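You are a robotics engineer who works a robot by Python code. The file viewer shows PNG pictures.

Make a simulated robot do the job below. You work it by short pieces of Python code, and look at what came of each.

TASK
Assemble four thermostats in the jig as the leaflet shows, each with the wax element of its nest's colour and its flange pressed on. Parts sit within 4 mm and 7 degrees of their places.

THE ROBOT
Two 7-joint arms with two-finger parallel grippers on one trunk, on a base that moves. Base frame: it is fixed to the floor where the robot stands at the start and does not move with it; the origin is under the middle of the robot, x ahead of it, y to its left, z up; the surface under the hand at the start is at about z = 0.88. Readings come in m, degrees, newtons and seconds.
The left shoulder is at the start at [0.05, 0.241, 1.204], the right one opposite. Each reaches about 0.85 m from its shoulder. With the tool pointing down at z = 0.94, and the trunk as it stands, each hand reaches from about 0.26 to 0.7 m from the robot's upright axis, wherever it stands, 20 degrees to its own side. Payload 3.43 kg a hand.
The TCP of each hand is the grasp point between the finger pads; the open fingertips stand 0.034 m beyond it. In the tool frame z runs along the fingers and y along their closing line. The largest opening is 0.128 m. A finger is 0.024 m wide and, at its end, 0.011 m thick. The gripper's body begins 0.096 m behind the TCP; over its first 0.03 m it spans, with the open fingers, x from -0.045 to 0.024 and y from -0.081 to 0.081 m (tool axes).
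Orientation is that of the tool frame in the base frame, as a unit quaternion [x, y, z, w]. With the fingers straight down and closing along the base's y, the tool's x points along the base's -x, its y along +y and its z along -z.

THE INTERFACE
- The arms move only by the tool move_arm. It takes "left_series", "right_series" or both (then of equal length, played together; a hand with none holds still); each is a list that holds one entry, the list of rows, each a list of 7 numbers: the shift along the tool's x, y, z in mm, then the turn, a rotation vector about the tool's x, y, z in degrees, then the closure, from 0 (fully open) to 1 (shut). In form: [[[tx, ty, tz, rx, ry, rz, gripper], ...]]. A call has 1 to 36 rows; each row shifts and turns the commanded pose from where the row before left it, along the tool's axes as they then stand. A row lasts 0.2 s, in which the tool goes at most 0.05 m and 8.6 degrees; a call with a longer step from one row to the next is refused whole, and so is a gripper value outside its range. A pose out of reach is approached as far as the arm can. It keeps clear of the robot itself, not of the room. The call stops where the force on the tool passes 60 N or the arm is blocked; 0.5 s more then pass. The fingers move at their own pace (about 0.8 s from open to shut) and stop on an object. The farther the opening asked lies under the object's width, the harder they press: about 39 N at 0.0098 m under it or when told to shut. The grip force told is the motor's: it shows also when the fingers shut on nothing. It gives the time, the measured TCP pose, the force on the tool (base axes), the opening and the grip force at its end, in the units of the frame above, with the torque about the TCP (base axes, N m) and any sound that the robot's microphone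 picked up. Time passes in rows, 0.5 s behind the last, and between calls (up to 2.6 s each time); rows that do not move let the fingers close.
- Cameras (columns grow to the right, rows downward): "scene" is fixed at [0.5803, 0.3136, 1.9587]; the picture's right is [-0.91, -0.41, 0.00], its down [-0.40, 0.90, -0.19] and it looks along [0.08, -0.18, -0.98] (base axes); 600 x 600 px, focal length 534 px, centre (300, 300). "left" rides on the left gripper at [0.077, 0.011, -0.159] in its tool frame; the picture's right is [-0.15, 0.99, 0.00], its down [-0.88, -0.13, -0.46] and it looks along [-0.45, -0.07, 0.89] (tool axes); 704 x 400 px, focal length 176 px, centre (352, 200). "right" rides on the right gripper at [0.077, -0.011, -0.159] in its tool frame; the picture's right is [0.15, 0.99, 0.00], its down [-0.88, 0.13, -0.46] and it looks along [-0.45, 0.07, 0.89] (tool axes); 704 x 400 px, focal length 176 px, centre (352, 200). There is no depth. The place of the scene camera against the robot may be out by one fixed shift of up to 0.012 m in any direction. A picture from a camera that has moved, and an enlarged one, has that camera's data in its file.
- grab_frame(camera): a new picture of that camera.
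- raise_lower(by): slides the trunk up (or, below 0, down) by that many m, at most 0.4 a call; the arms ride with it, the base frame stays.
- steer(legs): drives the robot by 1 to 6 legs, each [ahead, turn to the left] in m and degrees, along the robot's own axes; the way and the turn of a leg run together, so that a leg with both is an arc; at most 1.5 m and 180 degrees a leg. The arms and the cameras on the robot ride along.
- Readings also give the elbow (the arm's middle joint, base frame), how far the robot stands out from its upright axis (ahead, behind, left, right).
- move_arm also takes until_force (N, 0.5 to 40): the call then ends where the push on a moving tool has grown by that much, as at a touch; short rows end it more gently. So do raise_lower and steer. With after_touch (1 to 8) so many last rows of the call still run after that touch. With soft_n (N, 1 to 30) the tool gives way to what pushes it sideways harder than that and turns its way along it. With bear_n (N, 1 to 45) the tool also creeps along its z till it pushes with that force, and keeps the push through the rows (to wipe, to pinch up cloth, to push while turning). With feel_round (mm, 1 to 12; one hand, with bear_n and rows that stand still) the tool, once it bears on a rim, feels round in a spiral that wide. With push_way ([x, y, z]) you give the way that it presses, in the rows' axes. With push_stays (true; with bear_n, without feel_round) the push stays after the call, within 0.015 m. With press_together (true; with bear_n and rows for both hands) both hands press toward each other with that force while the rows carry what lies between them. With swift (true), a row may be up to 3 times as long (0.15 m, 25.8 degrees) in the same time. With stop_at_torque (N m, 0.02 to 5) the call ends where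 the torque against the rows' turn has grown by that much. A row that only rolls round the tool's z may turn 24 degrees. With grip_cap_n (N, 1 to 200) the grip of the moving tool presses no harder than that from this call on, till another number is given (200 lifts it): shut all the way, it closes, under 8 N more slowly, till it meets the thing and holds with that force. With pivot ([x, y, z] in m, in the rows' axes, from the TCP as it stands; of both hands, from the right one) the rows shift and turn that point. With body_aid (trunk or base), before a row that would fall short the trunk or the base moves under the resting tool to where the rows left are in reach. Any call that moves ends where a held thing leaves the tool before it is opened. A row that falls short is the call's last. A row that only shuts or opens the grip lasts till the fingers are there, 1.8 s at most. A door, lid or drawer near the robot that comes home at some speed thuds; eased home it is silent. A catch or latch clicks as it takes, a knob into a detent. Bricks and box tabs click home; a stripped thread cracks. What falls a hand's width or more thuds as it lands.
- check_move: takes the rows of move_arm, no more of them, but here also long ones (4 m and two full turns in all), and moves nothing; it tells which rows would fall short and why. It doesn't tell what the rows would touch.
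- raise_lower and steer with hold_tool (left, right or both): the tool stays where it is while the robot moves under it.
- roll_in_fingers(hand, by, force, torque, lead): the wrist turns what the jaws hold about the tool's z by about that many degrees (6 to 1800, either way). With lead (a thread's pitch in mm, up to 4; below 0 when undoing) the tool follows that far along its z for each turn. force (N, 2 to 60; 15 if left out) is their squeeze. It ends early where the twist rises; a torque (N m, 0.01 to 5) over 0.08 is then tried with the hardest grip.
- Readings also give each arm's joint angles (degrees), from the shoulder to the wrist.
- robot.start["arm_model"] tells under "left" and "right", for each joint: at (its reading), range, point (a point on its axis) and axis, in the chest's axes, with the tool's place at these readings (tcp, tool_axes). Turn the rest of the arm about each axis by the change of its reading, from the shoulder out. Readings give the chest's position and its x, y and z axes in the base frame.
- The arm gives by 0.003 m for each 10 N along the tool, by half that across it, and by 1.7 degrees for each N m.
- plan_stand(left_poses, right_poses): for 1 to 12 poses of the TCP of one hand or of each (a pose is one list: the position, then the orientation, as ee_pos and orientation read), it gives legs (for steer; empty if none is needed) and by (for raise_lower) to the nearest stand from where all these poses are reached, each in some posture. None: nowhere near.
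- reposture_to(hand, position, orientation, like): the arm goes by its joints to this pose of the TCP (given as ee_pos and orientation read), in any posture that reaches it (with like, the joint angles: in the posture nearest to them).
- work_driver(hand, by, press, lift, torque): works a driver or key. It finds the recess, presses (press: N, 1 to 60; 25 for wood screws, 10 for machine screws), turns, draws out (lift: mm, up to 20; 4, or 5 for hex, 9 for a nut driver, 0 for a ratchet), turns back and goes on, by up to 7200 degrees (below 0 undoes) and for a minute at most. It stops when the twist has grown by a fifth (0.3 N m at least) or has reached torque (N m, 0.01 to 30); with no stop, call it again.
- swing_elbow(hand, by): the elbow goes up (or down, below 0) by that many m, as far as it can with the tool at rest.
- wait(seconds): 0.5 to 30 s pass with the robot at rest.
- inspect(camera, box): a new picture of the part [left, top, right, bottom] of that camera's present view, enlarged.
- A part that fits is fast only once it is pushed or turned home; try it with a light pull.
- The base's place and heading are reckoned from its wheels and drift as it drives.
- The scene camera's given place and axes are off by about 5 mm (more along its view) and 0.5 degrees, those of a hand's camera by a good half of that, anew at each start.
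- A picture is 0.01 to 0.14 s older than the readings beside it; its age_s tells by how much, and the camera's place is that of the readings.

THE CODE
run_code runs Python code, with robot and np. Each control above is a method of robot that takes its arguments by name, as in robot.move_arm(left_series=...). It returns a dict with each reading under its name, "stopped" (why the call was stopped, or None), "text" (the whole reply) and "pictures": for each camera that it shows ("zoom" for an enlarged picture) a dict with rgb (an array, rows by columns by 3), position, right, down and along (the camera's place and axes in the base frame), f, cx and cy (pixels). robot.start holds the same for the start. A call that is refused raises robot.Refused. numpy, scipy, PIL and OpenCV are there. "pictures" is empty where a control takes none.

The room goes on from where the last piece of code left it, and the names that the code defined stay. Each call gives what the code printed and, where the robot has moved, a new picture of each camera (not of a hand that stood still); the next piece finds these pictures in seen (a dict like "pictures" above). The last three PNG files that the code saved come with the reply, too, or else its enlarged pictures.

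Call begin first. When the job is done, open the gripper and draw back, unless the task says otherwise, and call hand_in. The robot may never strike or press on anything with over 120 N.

Request:
begin()

```text
The code runs in /workdir/runs/start0.
t: 0.0
left_ee_pos: [0.4108, 0.2993, 1.1793]
left_orientation: [0.0, 1.0, 0.0, 0.0]
left_force: [-1.0, 0.1, 0.2]
left_ft_torque: [0.02, -0.03, 0.01]
left_opening: 0.1281
left_grasp_force: 0.0
left_joint angles: [-25.0, 133.0, 41.8, 100.1, 129.1, -90.9, 35.2]
left_elbow: [0.158, 0.4582, 1.398]
right_ee_pos: [0.4309, -0.0911, 1.1578]
right_orientation: [0.0, 1.0, 0.0, 0.001]
right_force: [-0.2, -0.2, -0.9]
right_ft_torque: [0.0, 0.0, 0.01]
right_opening: 0.1281
right_grasp_force: 0.0
right_joint angles: [102.5, 23.8, -71.3, 92.4, -76.5, 112.8, -106.7]
right_elbow: [0.3339, -0.3498, 1.2734]
trunk travel left (down, up): [-0.375, 0.026]
robot x, y, heading: [0.0032, 0.0042, -0.1]
stands out: [0.476, 0.28, 0.534, 0.416]
chest position: [-0.0003, -0.0003, 1.2031]
chest axes: [[1.0, 0.0, 0.0], [0.0, 1.0, 0.0], [0.0, 0.0, 1.0]]
at 0 s; pictures: scene, right, left
```

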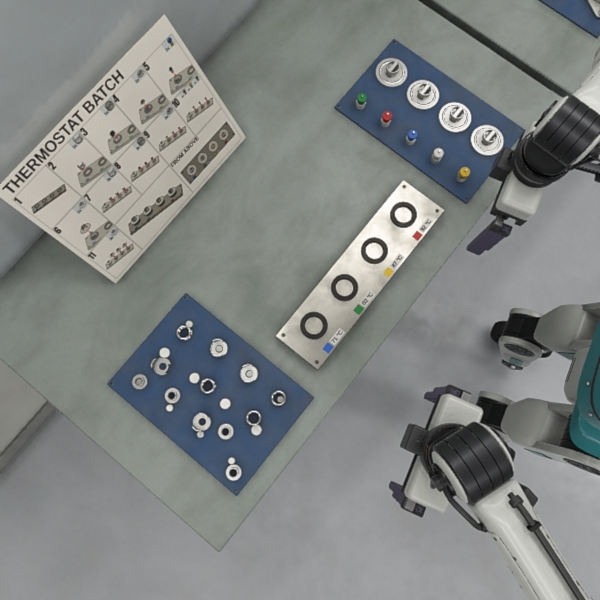

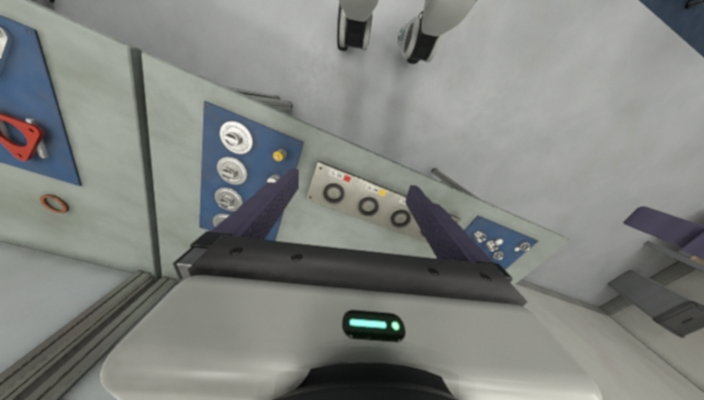

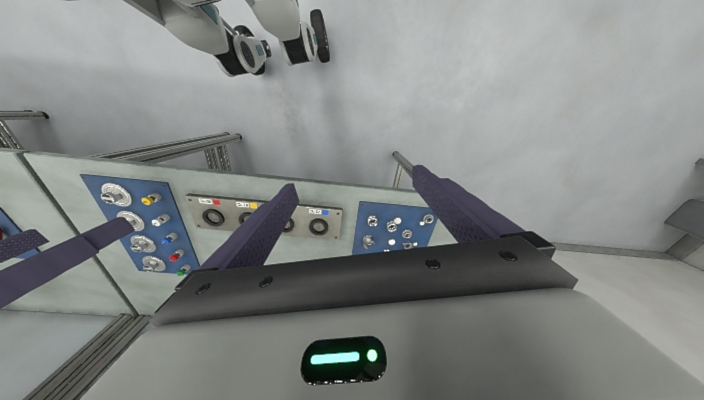

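```python
import numpy as np
from PIL import Image
def save(rgb,name,scale=1):
    im=Image.fromarray(np.asarray(rgb).astype(np.uint8))
    if scale!=1: im=im.resize((int(im.width*scale),int(im.height*scale)),Image.LANCZOS)
    im.save(name)
r=robot.inspect(camera="scene",box=[0,10,250,290])
print(r['text'])
p=r['pictures']['zoom']; print(p['rgb'].shape,{k:v for k,v in p.items() if k!='rgb'})
print(robot.start.keys())
print(robot.start['arm_model'])
```

```text
2.14 times; it has an f, cx and cy of its own
(600, 600, 3) {'position': array([0.5803, 0.3136, 1.9587]), 'right': array([-0.9141, -0.4055,  0.    ]), 'down': array([-0.3979,  0.8969, -0.1929]), 'along': array([ 0.0782, -0.1763, -0.9812]), 'f': 1143.5, 'cx': 642.9, 'cy': 621.4, 'age_s': 0.128}
dict_keys(['stopped', 'text', 't', 'left_ee_pos', 'left_orientation', 'left_force', 'left_ft_torque', 'left_opening', 'left_grasp_force', 'left_joint angles', 'left_elbow', 'right_ee_pos', 'right_orientation', 'right_force', 'right_ft_torque', 'right_opening', 'right_grasp_force', 'right_joint angles', 'right_elbow', 'trunk travel left (down, up)', 'robot x, y, heading', 'stands out', 'chest position', 'chest axes', 'pictures', 'arm_model'])
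{'left': {'at': [-24.97, 132.95, 41.76, 100.12, 129.08, -90.91, 35.18], 'range': [[-66.0, 170.0], [-23.0, 147.0], [-147.0, 147.0], [2.0, 144.0], [-164.0, 164.0], [-115.0, 115.0], [-172.0, 172.0]], 'point': [[0.05, 0.1768, 0.0], [0.05, 0.2412, 0.0], [0.0767, 0.3092, 0.0574], [0.1568, 0.459, 0.194], [0.2441, 0.4165, 0.2082], [0.4109, 0.2992, 0.2116], [0.4109, 0.2992, 0.1566]], 'axis': [[0.0, -1.0, 0.0], [0.9065, 0.0, -0.4221], [-0.2876, -0.7319, -0.6177], [0.3733, 0.5083, -0.7761], [-0.8177, 0.5754, -0.0165], [-0.5754, -0.8178, -0.0002], [-0.0006, 0.0001, 1.0]], 'slides': [False, False, False, False, False, False, False], 'tcp': [0.411, 0.2991, -0.0244], 'tool_axes': [[-1.0, -0.0008, -0.0006], [-0.0008, 1.0, -0.0001], [0.0006, -0.0001, -1.0]]}, 'right': {'at': [102.51, 23.8, -71.28, 92.42, -76.53, 112.78, -106.75], 'range': [[-66.0, 170.0], [-23.0, 147.0], [-147.0, 147.0], [2.0, 144.0], [-164.0, 164.0], [-115.0, 115.0], [-172.0, 172.0]], 'point': [[0.05, -0.1767, 0.0], [0.05, -0.2411, 0.0], [0.1331, -0.2787, 0.0184], [0.333, -0.3489, 0.0693], [0.3766, -0.2715, 0.1108], [0.4308, -0.0914, 0.1899], [0.4308, -0.0914, 0.1349]], 'axis': [[0.0, -1.0, 0.0], [0.2166, 0.0, -0.9763], [0.8932, -0.4036, 0.1981], [-0.3316, -0.2937, 0.8965], [0.2657, 0.8828, 0.3874], [-0.9576, 0.2882, 0.0], [0.0, 0.0002, -1.0]], 'slides': [False, False, False, False, False, False, False], 'tcp': [0.4308, -0.0914, -0.0461], 'tool_axes': [[-1.0, 0.0, 0.0], [0.0, 1.0, 0.0002], [0.0, 0.0002, -1.0]]}}
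at 0 s; pictures: 002_zoom.png
```

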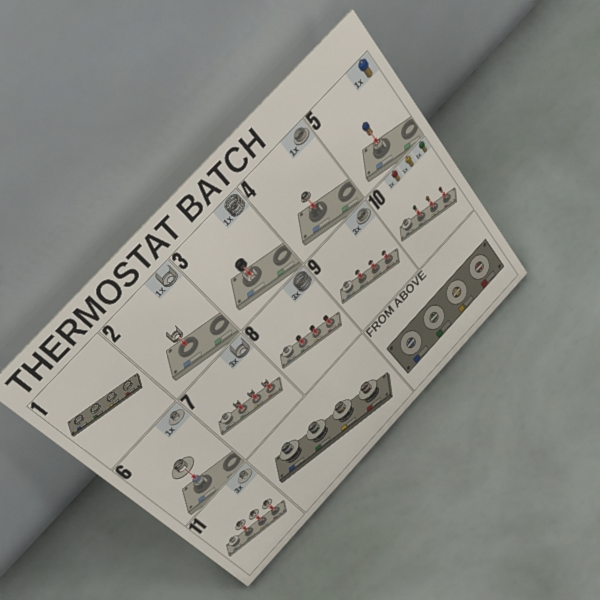

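```python
import cv2
# mosaic of 6x zoom
def mosaic(cam,x0,y0,x1,y1,step=100):
    W=(x1-x0)*6;H=(y1-y0)*6
    out=np.zeros((H,W,3),np.uint8)
    for y in range(y0,y1,step):
        for x in range(x0,x1,step):
            p=robot.inspect(camera=cam,box=[x,y,x+step,y+step])['pictures']['zoom']
            out[(y-y0)*6:(y-y0+step)*6,(x-x0)*6:(x-x0+step)*6]=p['rgb']
    return out
M=mosaic('scene',0,0,300,300)
# corners in the 2.14 zoom
def z2m(x,y): return [ (x/2.1428-(300*2.1428-642.9)/2.1428*0)*6, (y/2.1428+10)*6]
c=np.float32([z2m(-18,385),z2m(353,10),z2m(527,273),z2m(248,586)])
H=cv2.getPerspectiveTransform(c,np.float32([[0,0],[2000,0],[2000,1400],[0,1400]]))
L=cv2.warpPerspective(M,H,(2000,1400),flags=cv2.INTER_CUBIC)
save(L,'leaf.png')
```

```text
at 0 s; pictures: leaf.png
```

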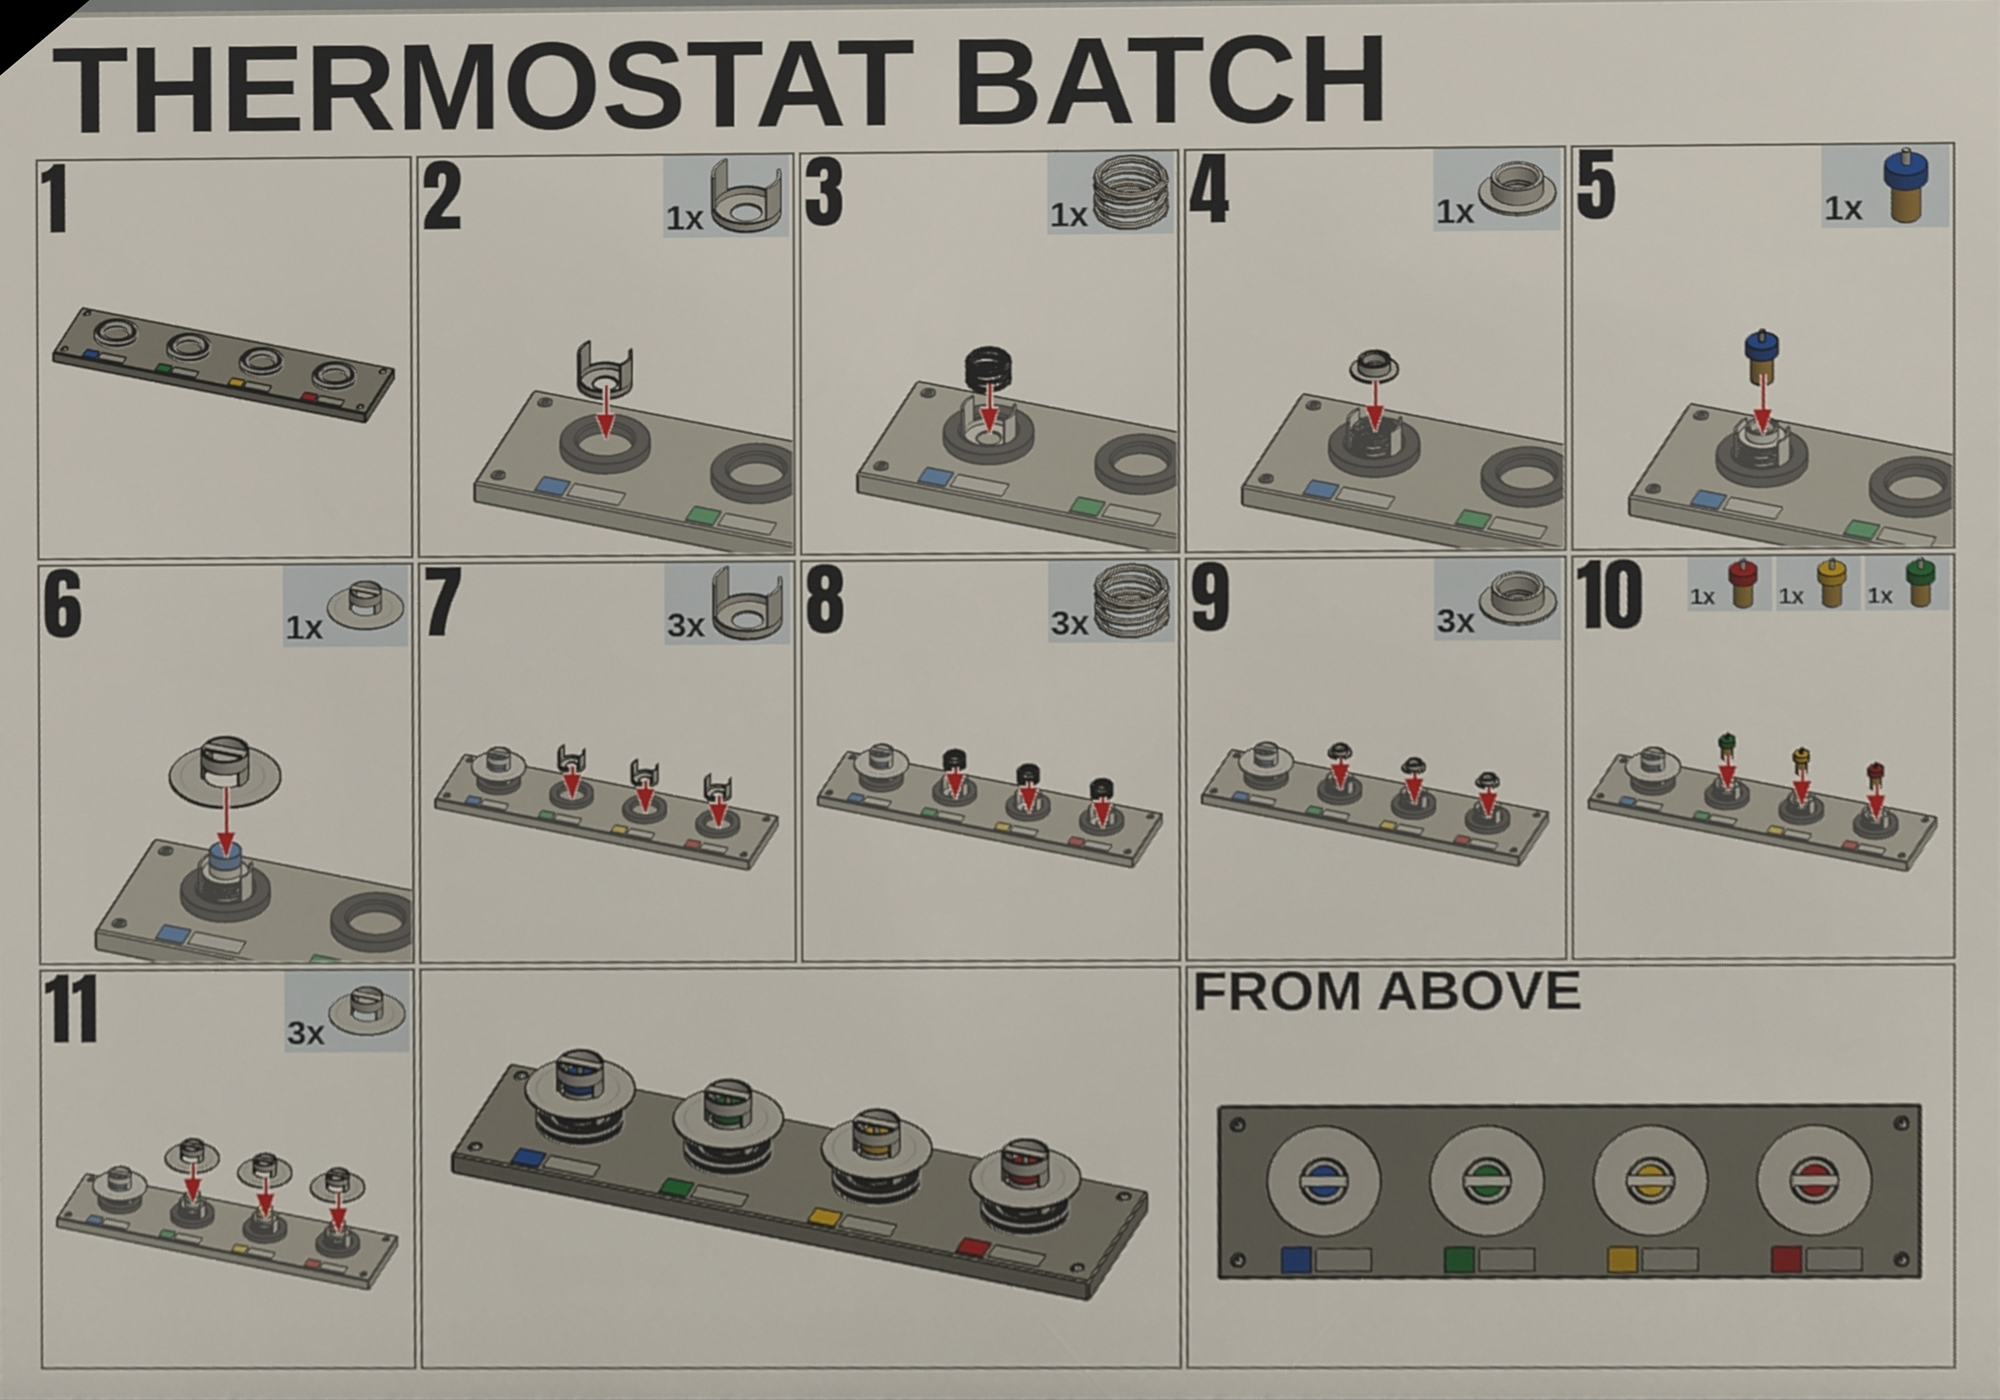

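```python
A=mosaic('scene',100,290,400,490); save(A[:, :1400],'trayL.png')
B=mosaic('scene',330,20,530,220); save(B,'trayR.png')
C=mosaic('scene',260,170,460,370); save(C,'jig.png')
```

```text
at 0 s; pictures: trayL.png, trayR.png, jig.png
```

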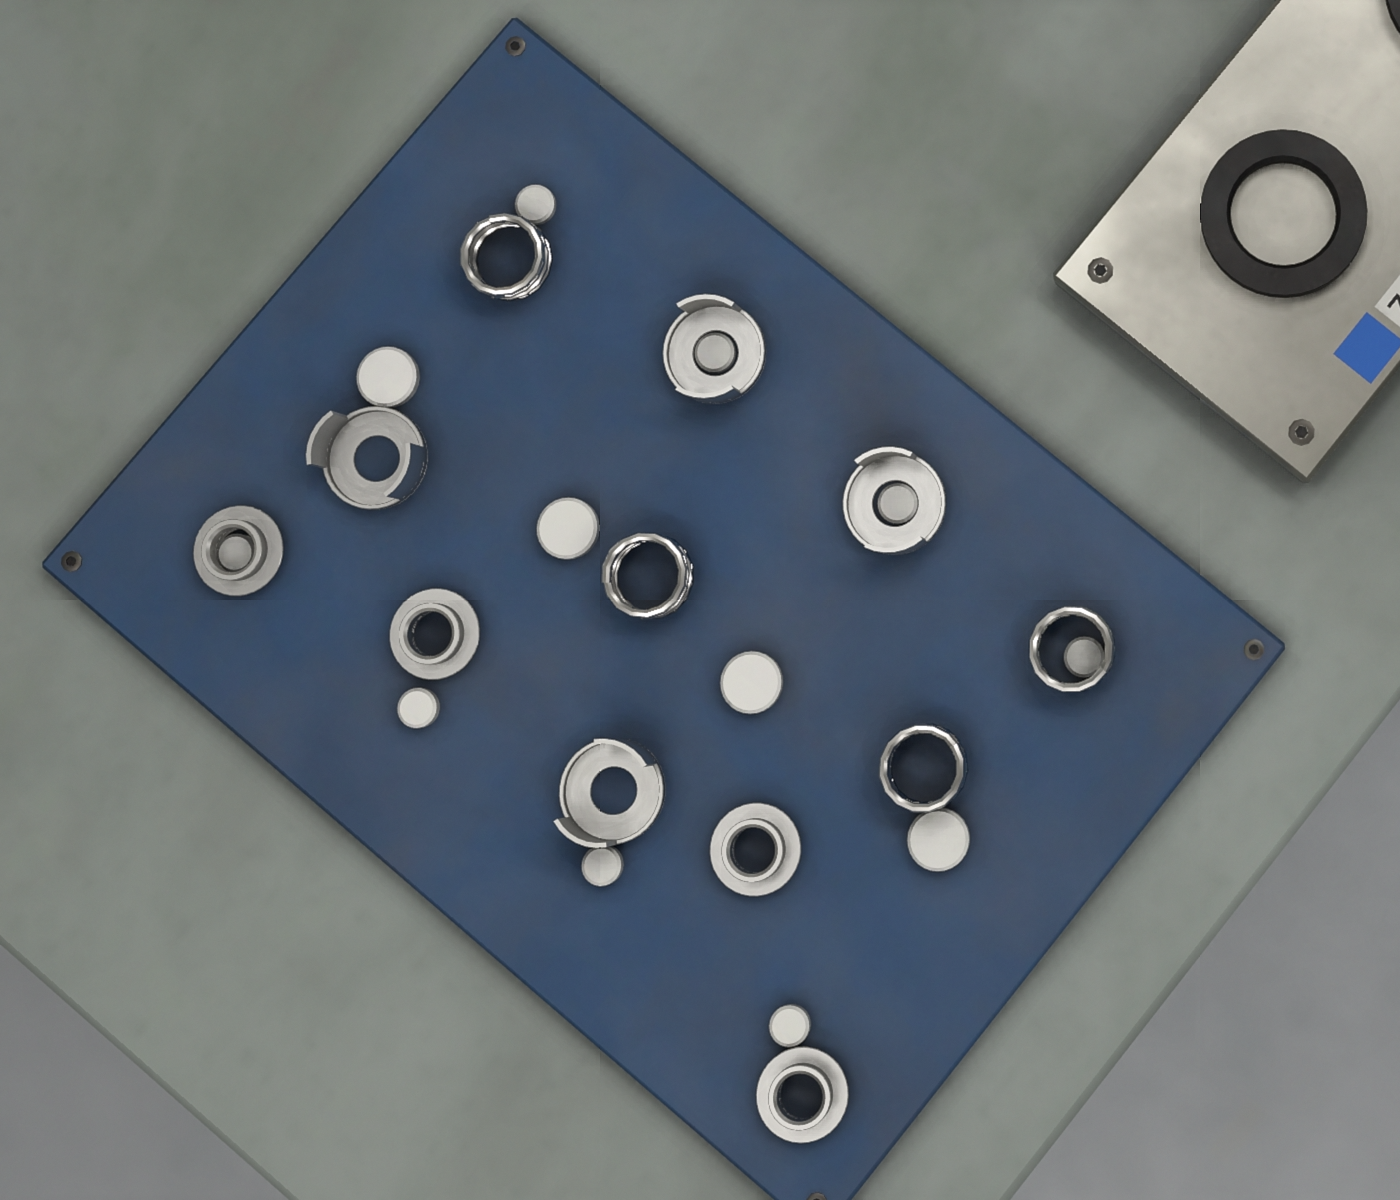

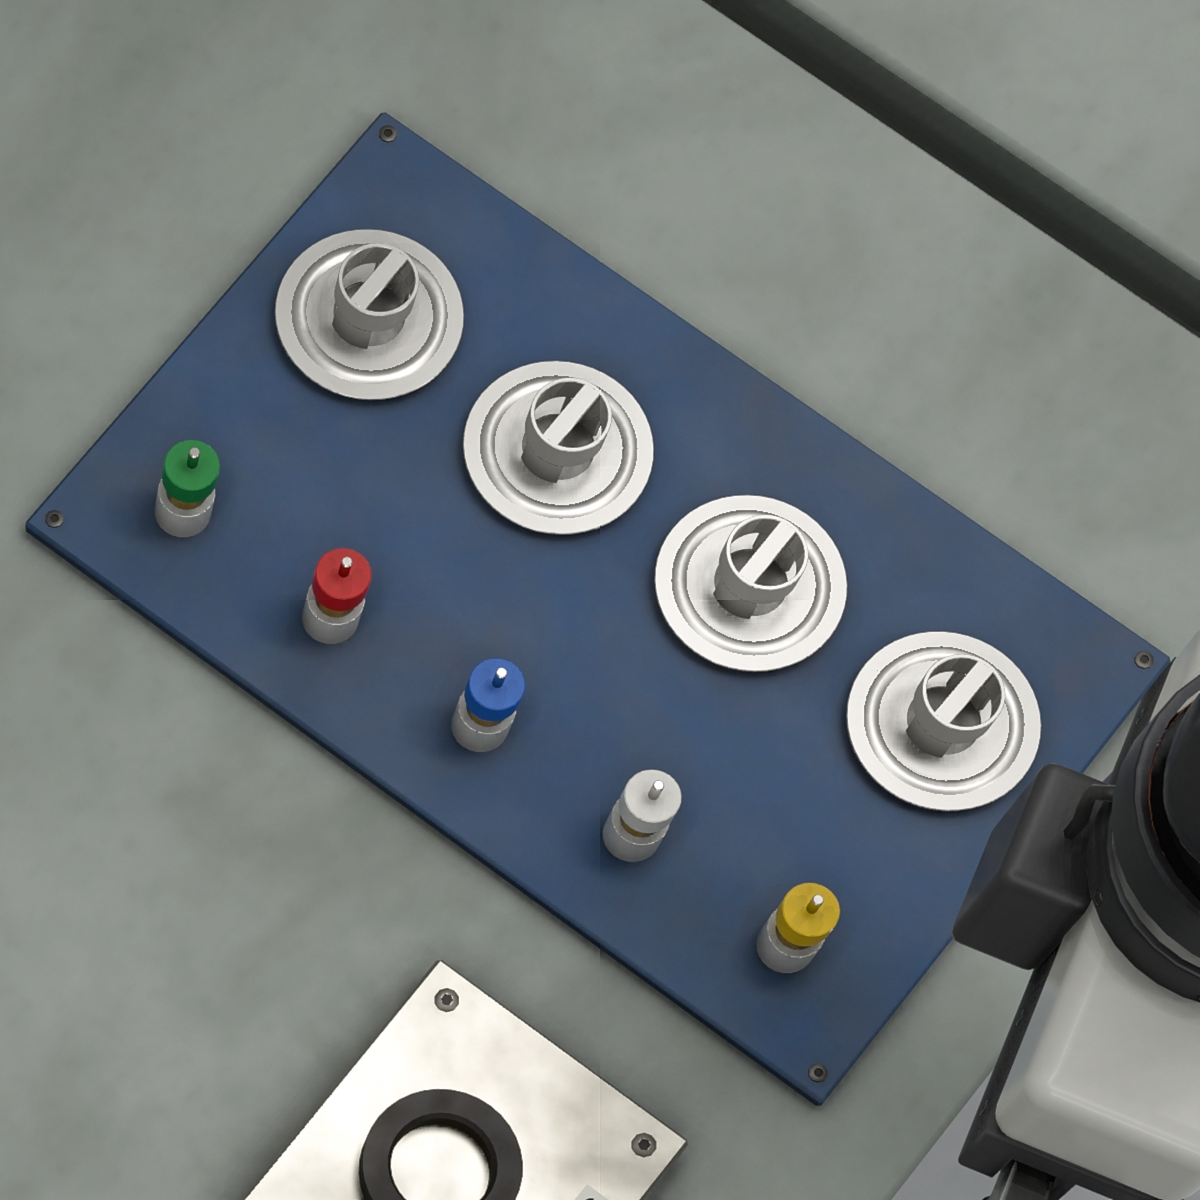

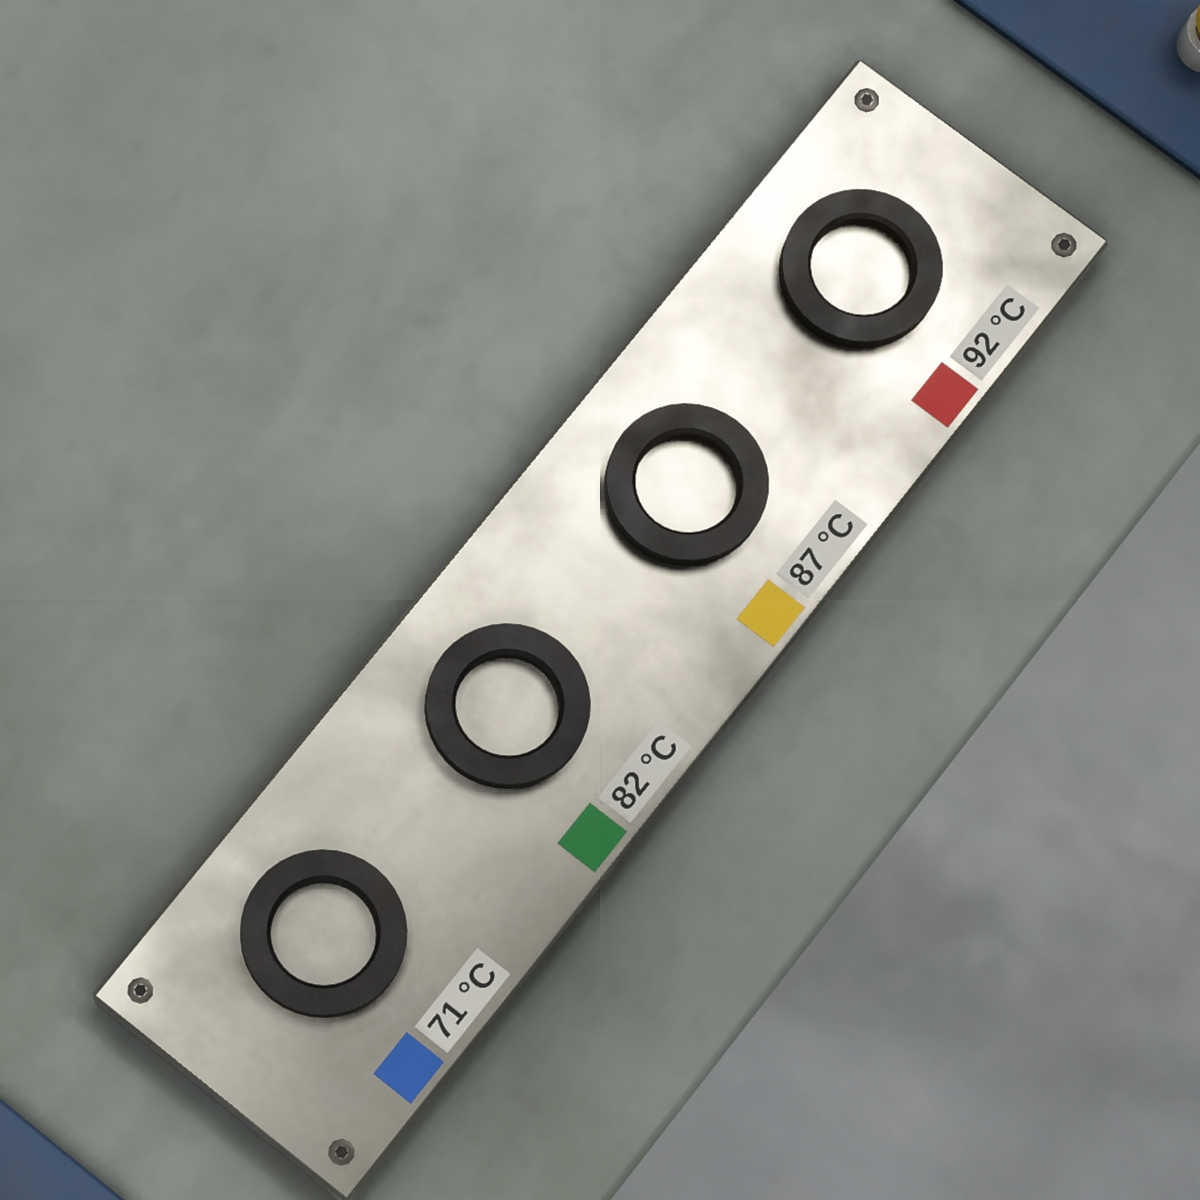

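```python
S=robot.start['pictures']['scene']
def ray(p,u,v):
    d=np.array(p['along'])+np.array(p['right'])*(u-p['cx'])/p['f']+np.array(p['down'])*(v-p['cy'])/p['f']
    return np.array(p['position']),d/np.linalg.norm(d)
def onz(p,u,v,z):
    o,d=ray(p,u,v); return o+d*(z-o[2])/d[2]
def proj(p,X):
    X=np.asarray(X,float)-np.array(p['position'])
    a=X@np.array(p['along'])
    return np.stack([p['cx']+p['f']*(X@np.array(p['right']))/a,p['cy']+p['f']*(X@np.array(p['down']))/a],-1)
np.set_printoptions(precision=4,suppress=True,linewidth=160)
Z=0.885
for n,(u,v) in dict(f1=(713,352),f2=(893,502),f3=(375,458),f4=(612,792),s1=(505,257),s2=(648,575),s3=(1071,648),s4=(922,768),v1=(238,550),v2=(434,633),v3=(755,849),v4=(802,1095),c1=(515,45),c2=(1254,650),c3=(70,561)).items():
    print(n,onz(S,100+u/6,290+v/6,Z))
for n,(u,v) in dict(blue=(323,933),green=(507,706),yel=(686,485),red=(860,268),k1=(140,990),k2=(341,1152),k3=(866,100),k4=(1063,245)).items():
    print(n,onz(S,260+u/6,170+v/6,Z+0.01))
for n,(u,v) in dict(fl1=(370,314),fl2=(558,447),fl3=(750,583),fl4=(944,720),g=(184,512),r=(333,617),b=(482,725),w=(633,835),y=(786,945)).items():
    print(n,onz(S,330+u/6,20+v/6,Z))
save(L[140:560,420:1200],'a.png',2.4)
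save(L[140:560,1180:1960],'b.png',2.4)
save(np.hstack([L[560:960,40:420],L[970:1370,440:860]]),'c.png',2.4)
```

```text
f1 [0.7748 0.2783 0.885 ]
f2 [0.6985 0.2991 0.885 ]
f3 [0.8626 0.356  0.885 ]
f4 [0.7427 0.4217 0.885 ]
s1 [0.8529 0.2778 0.885 ]
s2 [0.7625 0.3538 0.885 ]
s3 [0.6246 0.3186 0.885 ]
s4 [0.6533 0.3736 0.885 ]
v1 [0.8905 0.4016 0.885 ]
v2 [0.8189 0.3995 0.885 ]
v3 [0.6922 0.4191 0.885 ]
v4 [0.6453 0.4824 0.885 ]
c1 [0.8822 0.2109 0.885 ]
c2 [0.5692 0.2947 0.885 ]
c3 [0.9397 0.4274 0.885 ]
blue [0.6184 0.159  0.895 ]
green [0.5925 0.0622 0.895 ]
yel [ 0.5665 -0.0347  0.895 ]
red [ 0.5409 -0.1322  0.895 ]
k1 [0.6666 0.2014 0.895 ]
k2 [0.5836 0.2236 0.895 ]
k3 [ 0.5622 -0.1911  0.895 ]
k4 [ 0.4791 -0.1689  0.895 ]
fl1 [ 0.6889 -0.4373  0.885 ]
fl2 [ 0.6048 -0.4147  0.885 ]
fl3 [ 0.5205 -0.392   0.885 ]
fl4 [ 0.4368 -0.3697  0.885 ]
g [ 0.7211 -0.3343  0.885 ]
r [ 0.655  -0.3175  0.885 ]
b [ 0.5895 -0.2998  0.885 ]
w [ 0.5239 -0.2819  0.885 ]
y [ 0.4585 -0.2646  0.885 ]
at 0 s; pictures: a.png, b.png, c.png
```

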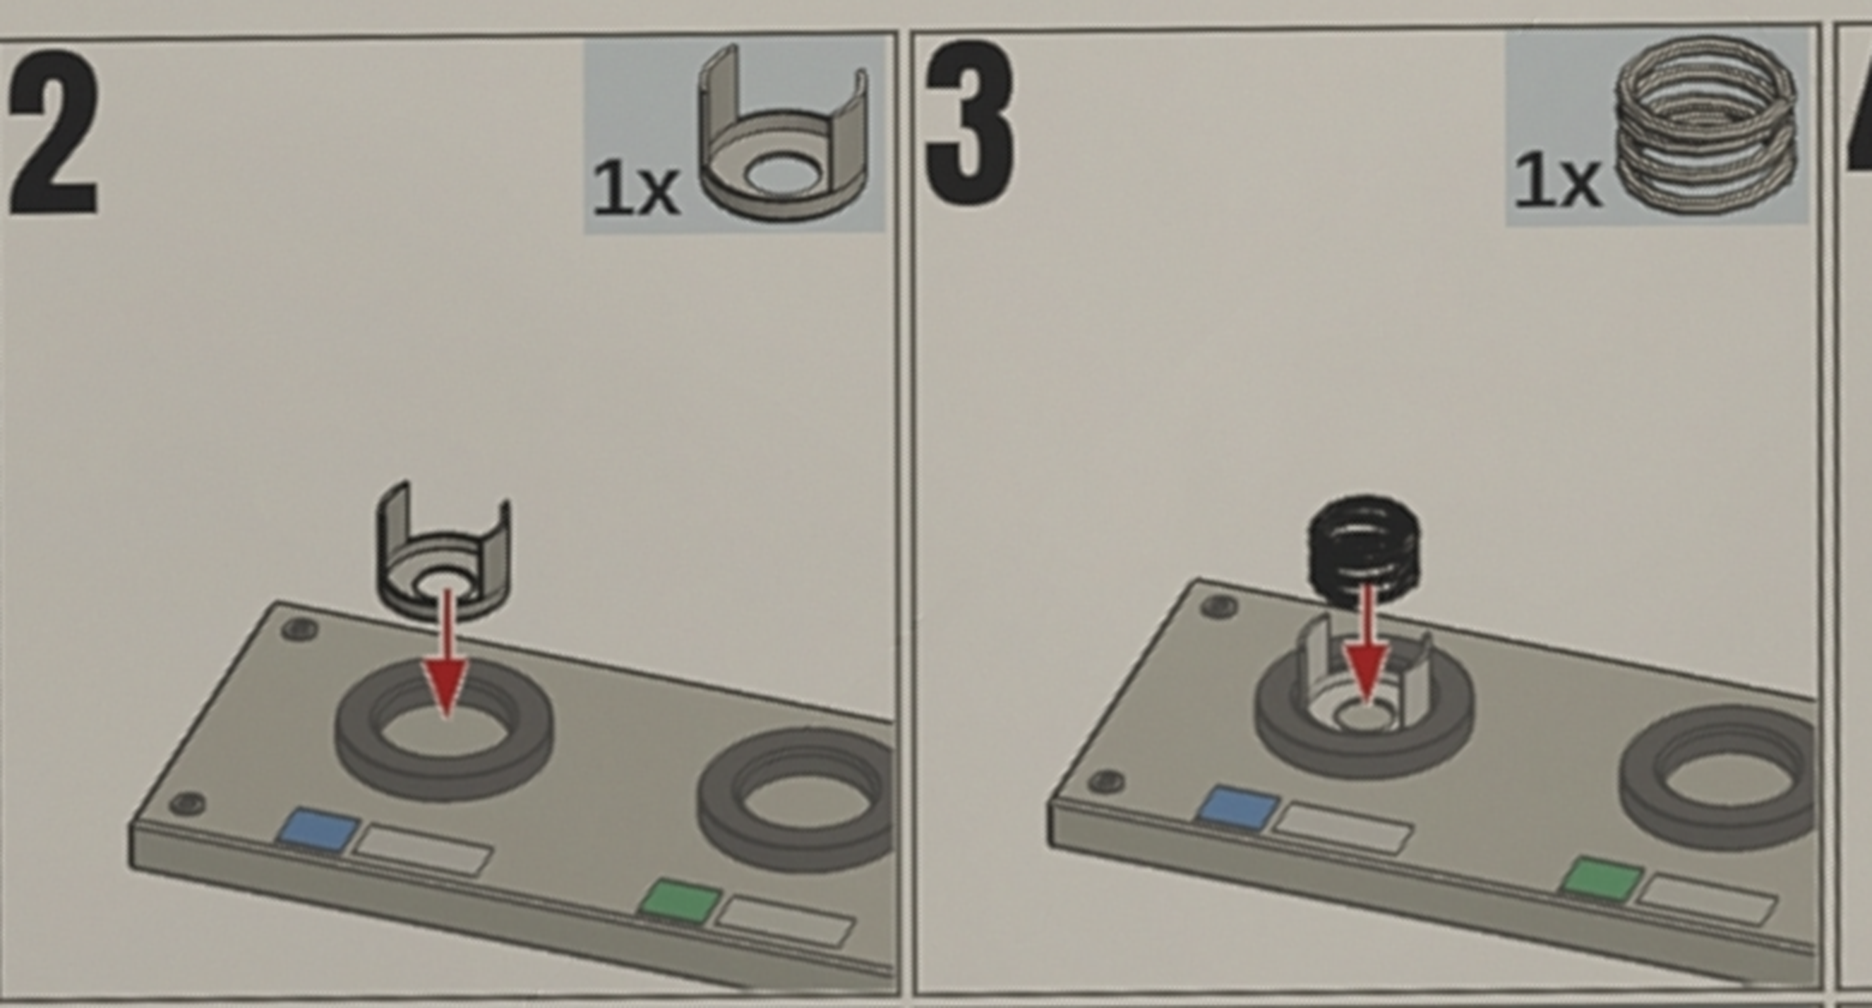

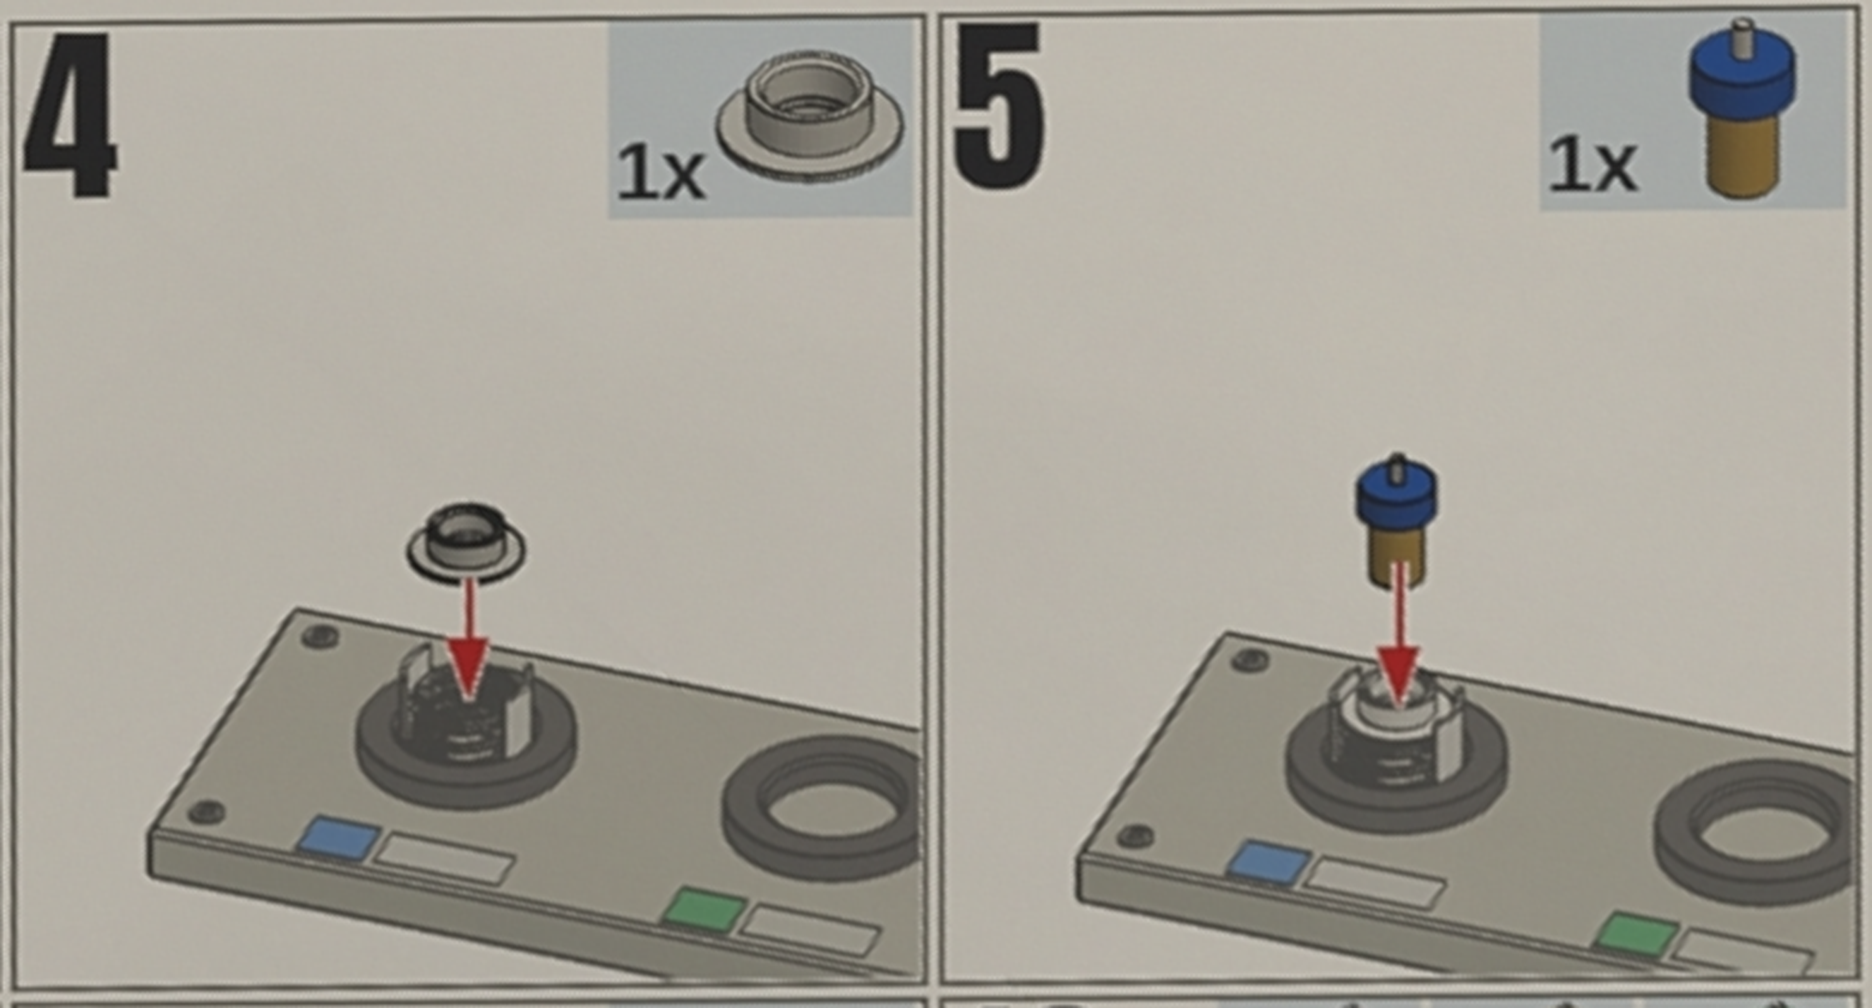

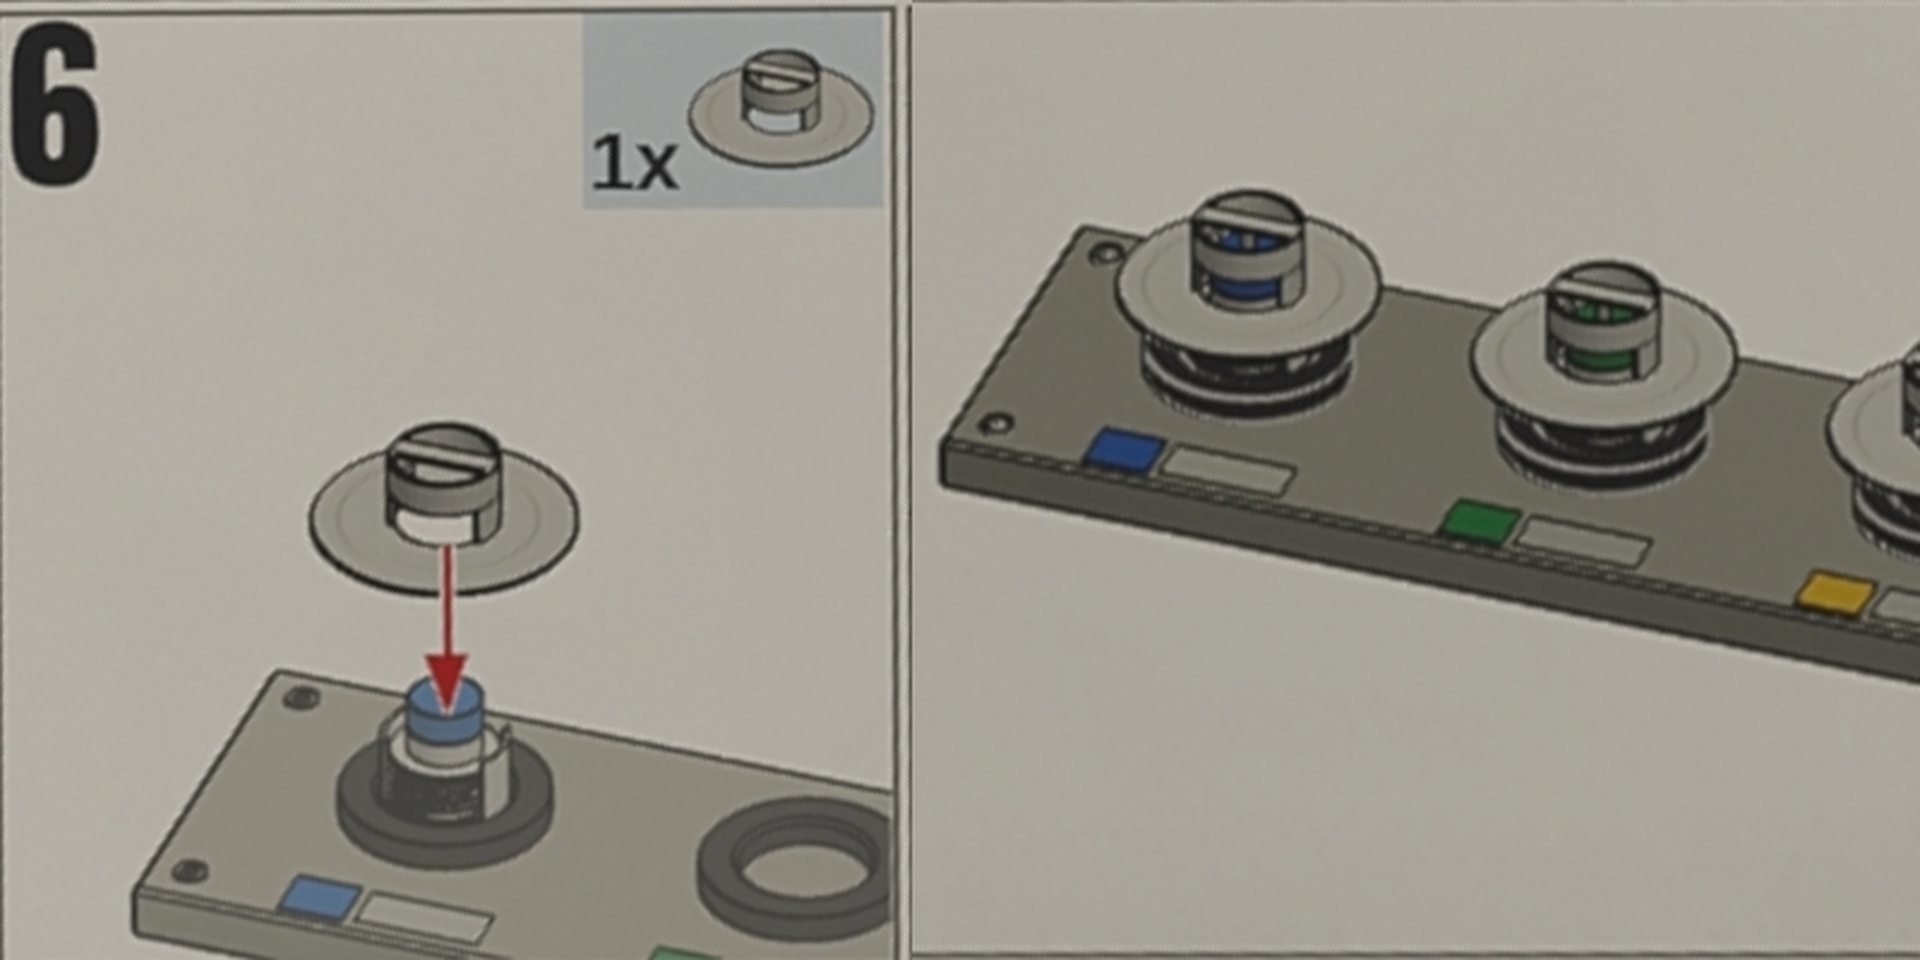

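```python
Lc=robot.start['pictures']['left']; Rc=robot.start['pictures']['right']
th=np.radians(-14.9); ea=np.array([np.cos(th),np.sin(th),0]); el=np.array([-np.sin(th),np.cos(th),0])
def al(X): return np.array([X@ea,X@el,X[2]])
for uv in [(220,550),(490,203),(0,360),(420,0)]: print(uv,al(onz(S,*uv,0.88)))
print('wheel',al(onz(S,497,330,0.08)),onz(S,497,330,0.08))
for uv in [(395,155),(238,137),(45,115),(322,40),(225,60)]: print('floor',uv,al(onz(Lc,*uv,0.0)),onz(Lc,*uv,0.0))
for uv in [(435,172),(290,105)]: print('floorR',uv,al(onz(Rc,*uv,0.0)))
a=robot.inspect(camera='left',box=[0,0,440,250])['pictures']['zoom'];save(a['rgb'],'a.png',2)
a=robot.inspect(camera='scene',box=[380,150,600,450])['pictures']['zoom'];save(a['rgb'],'b.png',2)
from scipy.spatial.transform import Rotation as Rot
def Rdown(yaw): return Rot.from_euler('z',yaw,degrees=True)*Rot.from_quat([0,1,0,0])
def pose(x,y,z,yaw): return [x,y,z]+list(Rdown(yaw).as_quat())
r=robot.plan_stand(left_poses=[pose(.8905,.4016,.93,-15),pose(.8529,.2778,.93,-15),pose(.6453,.4824,.93,-15),pose(.5409,-.1322,.95,-15),pose(.5409,-.1322,.95,-105),pose(.6184,.159,.95,-105)],
  right_poses=[pose(.6889,-.4373,.93,-15),pose(.7211,-.3343,.93,-15),pose(.6184,.159,.96,-15),pose(.4368,-.3697,.93,-15)])
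print(r['text'])
```

```text
(220, 550) [0.4293 0.7561 0.88  ]
(490, 203) [ 0.4292 -0.132   0.88  ]
(0, 360) [1.0069 0.7622 0.88  ]
(420, 0) [ 0.8405 -0.4389  0.88  ]
wheel [ 0.0989 -0.1892  0.08  ] [ 0.0469 -0.2083  0.08  ]
floor (395, 155) [0.5092 0.7414 0.    ] [0.6827 0.5855 0.    ]
floor (238, 137) [ 0.5119 -0.4099  0.    ] [ 0.3893 -0.5277  0.    ]
floor (45, 115) [ 0.5158 -1.693   0.    ] [ 0.0631 -1.7687  0.    ]
floor (322, 40) [-0.0938  0.1707  0.    ] [-0.0468  0.1891  0.    ]
floor (225, 60) [ 0.0663 -0.409   0.    ] [-0.0411 -0.4122  0.    ]
floorR (435, 172) [ 0.5085  0.7544 -0.    ]
floorR (290, 105) [ 0.5044 -0.3937  0.    ]
legs: [[0.0, 14.0], [0.3092, 0.0], [0.0, -29.0]]
by: 0.0
at 0 s; pictures: scene, a.png, b.png
```

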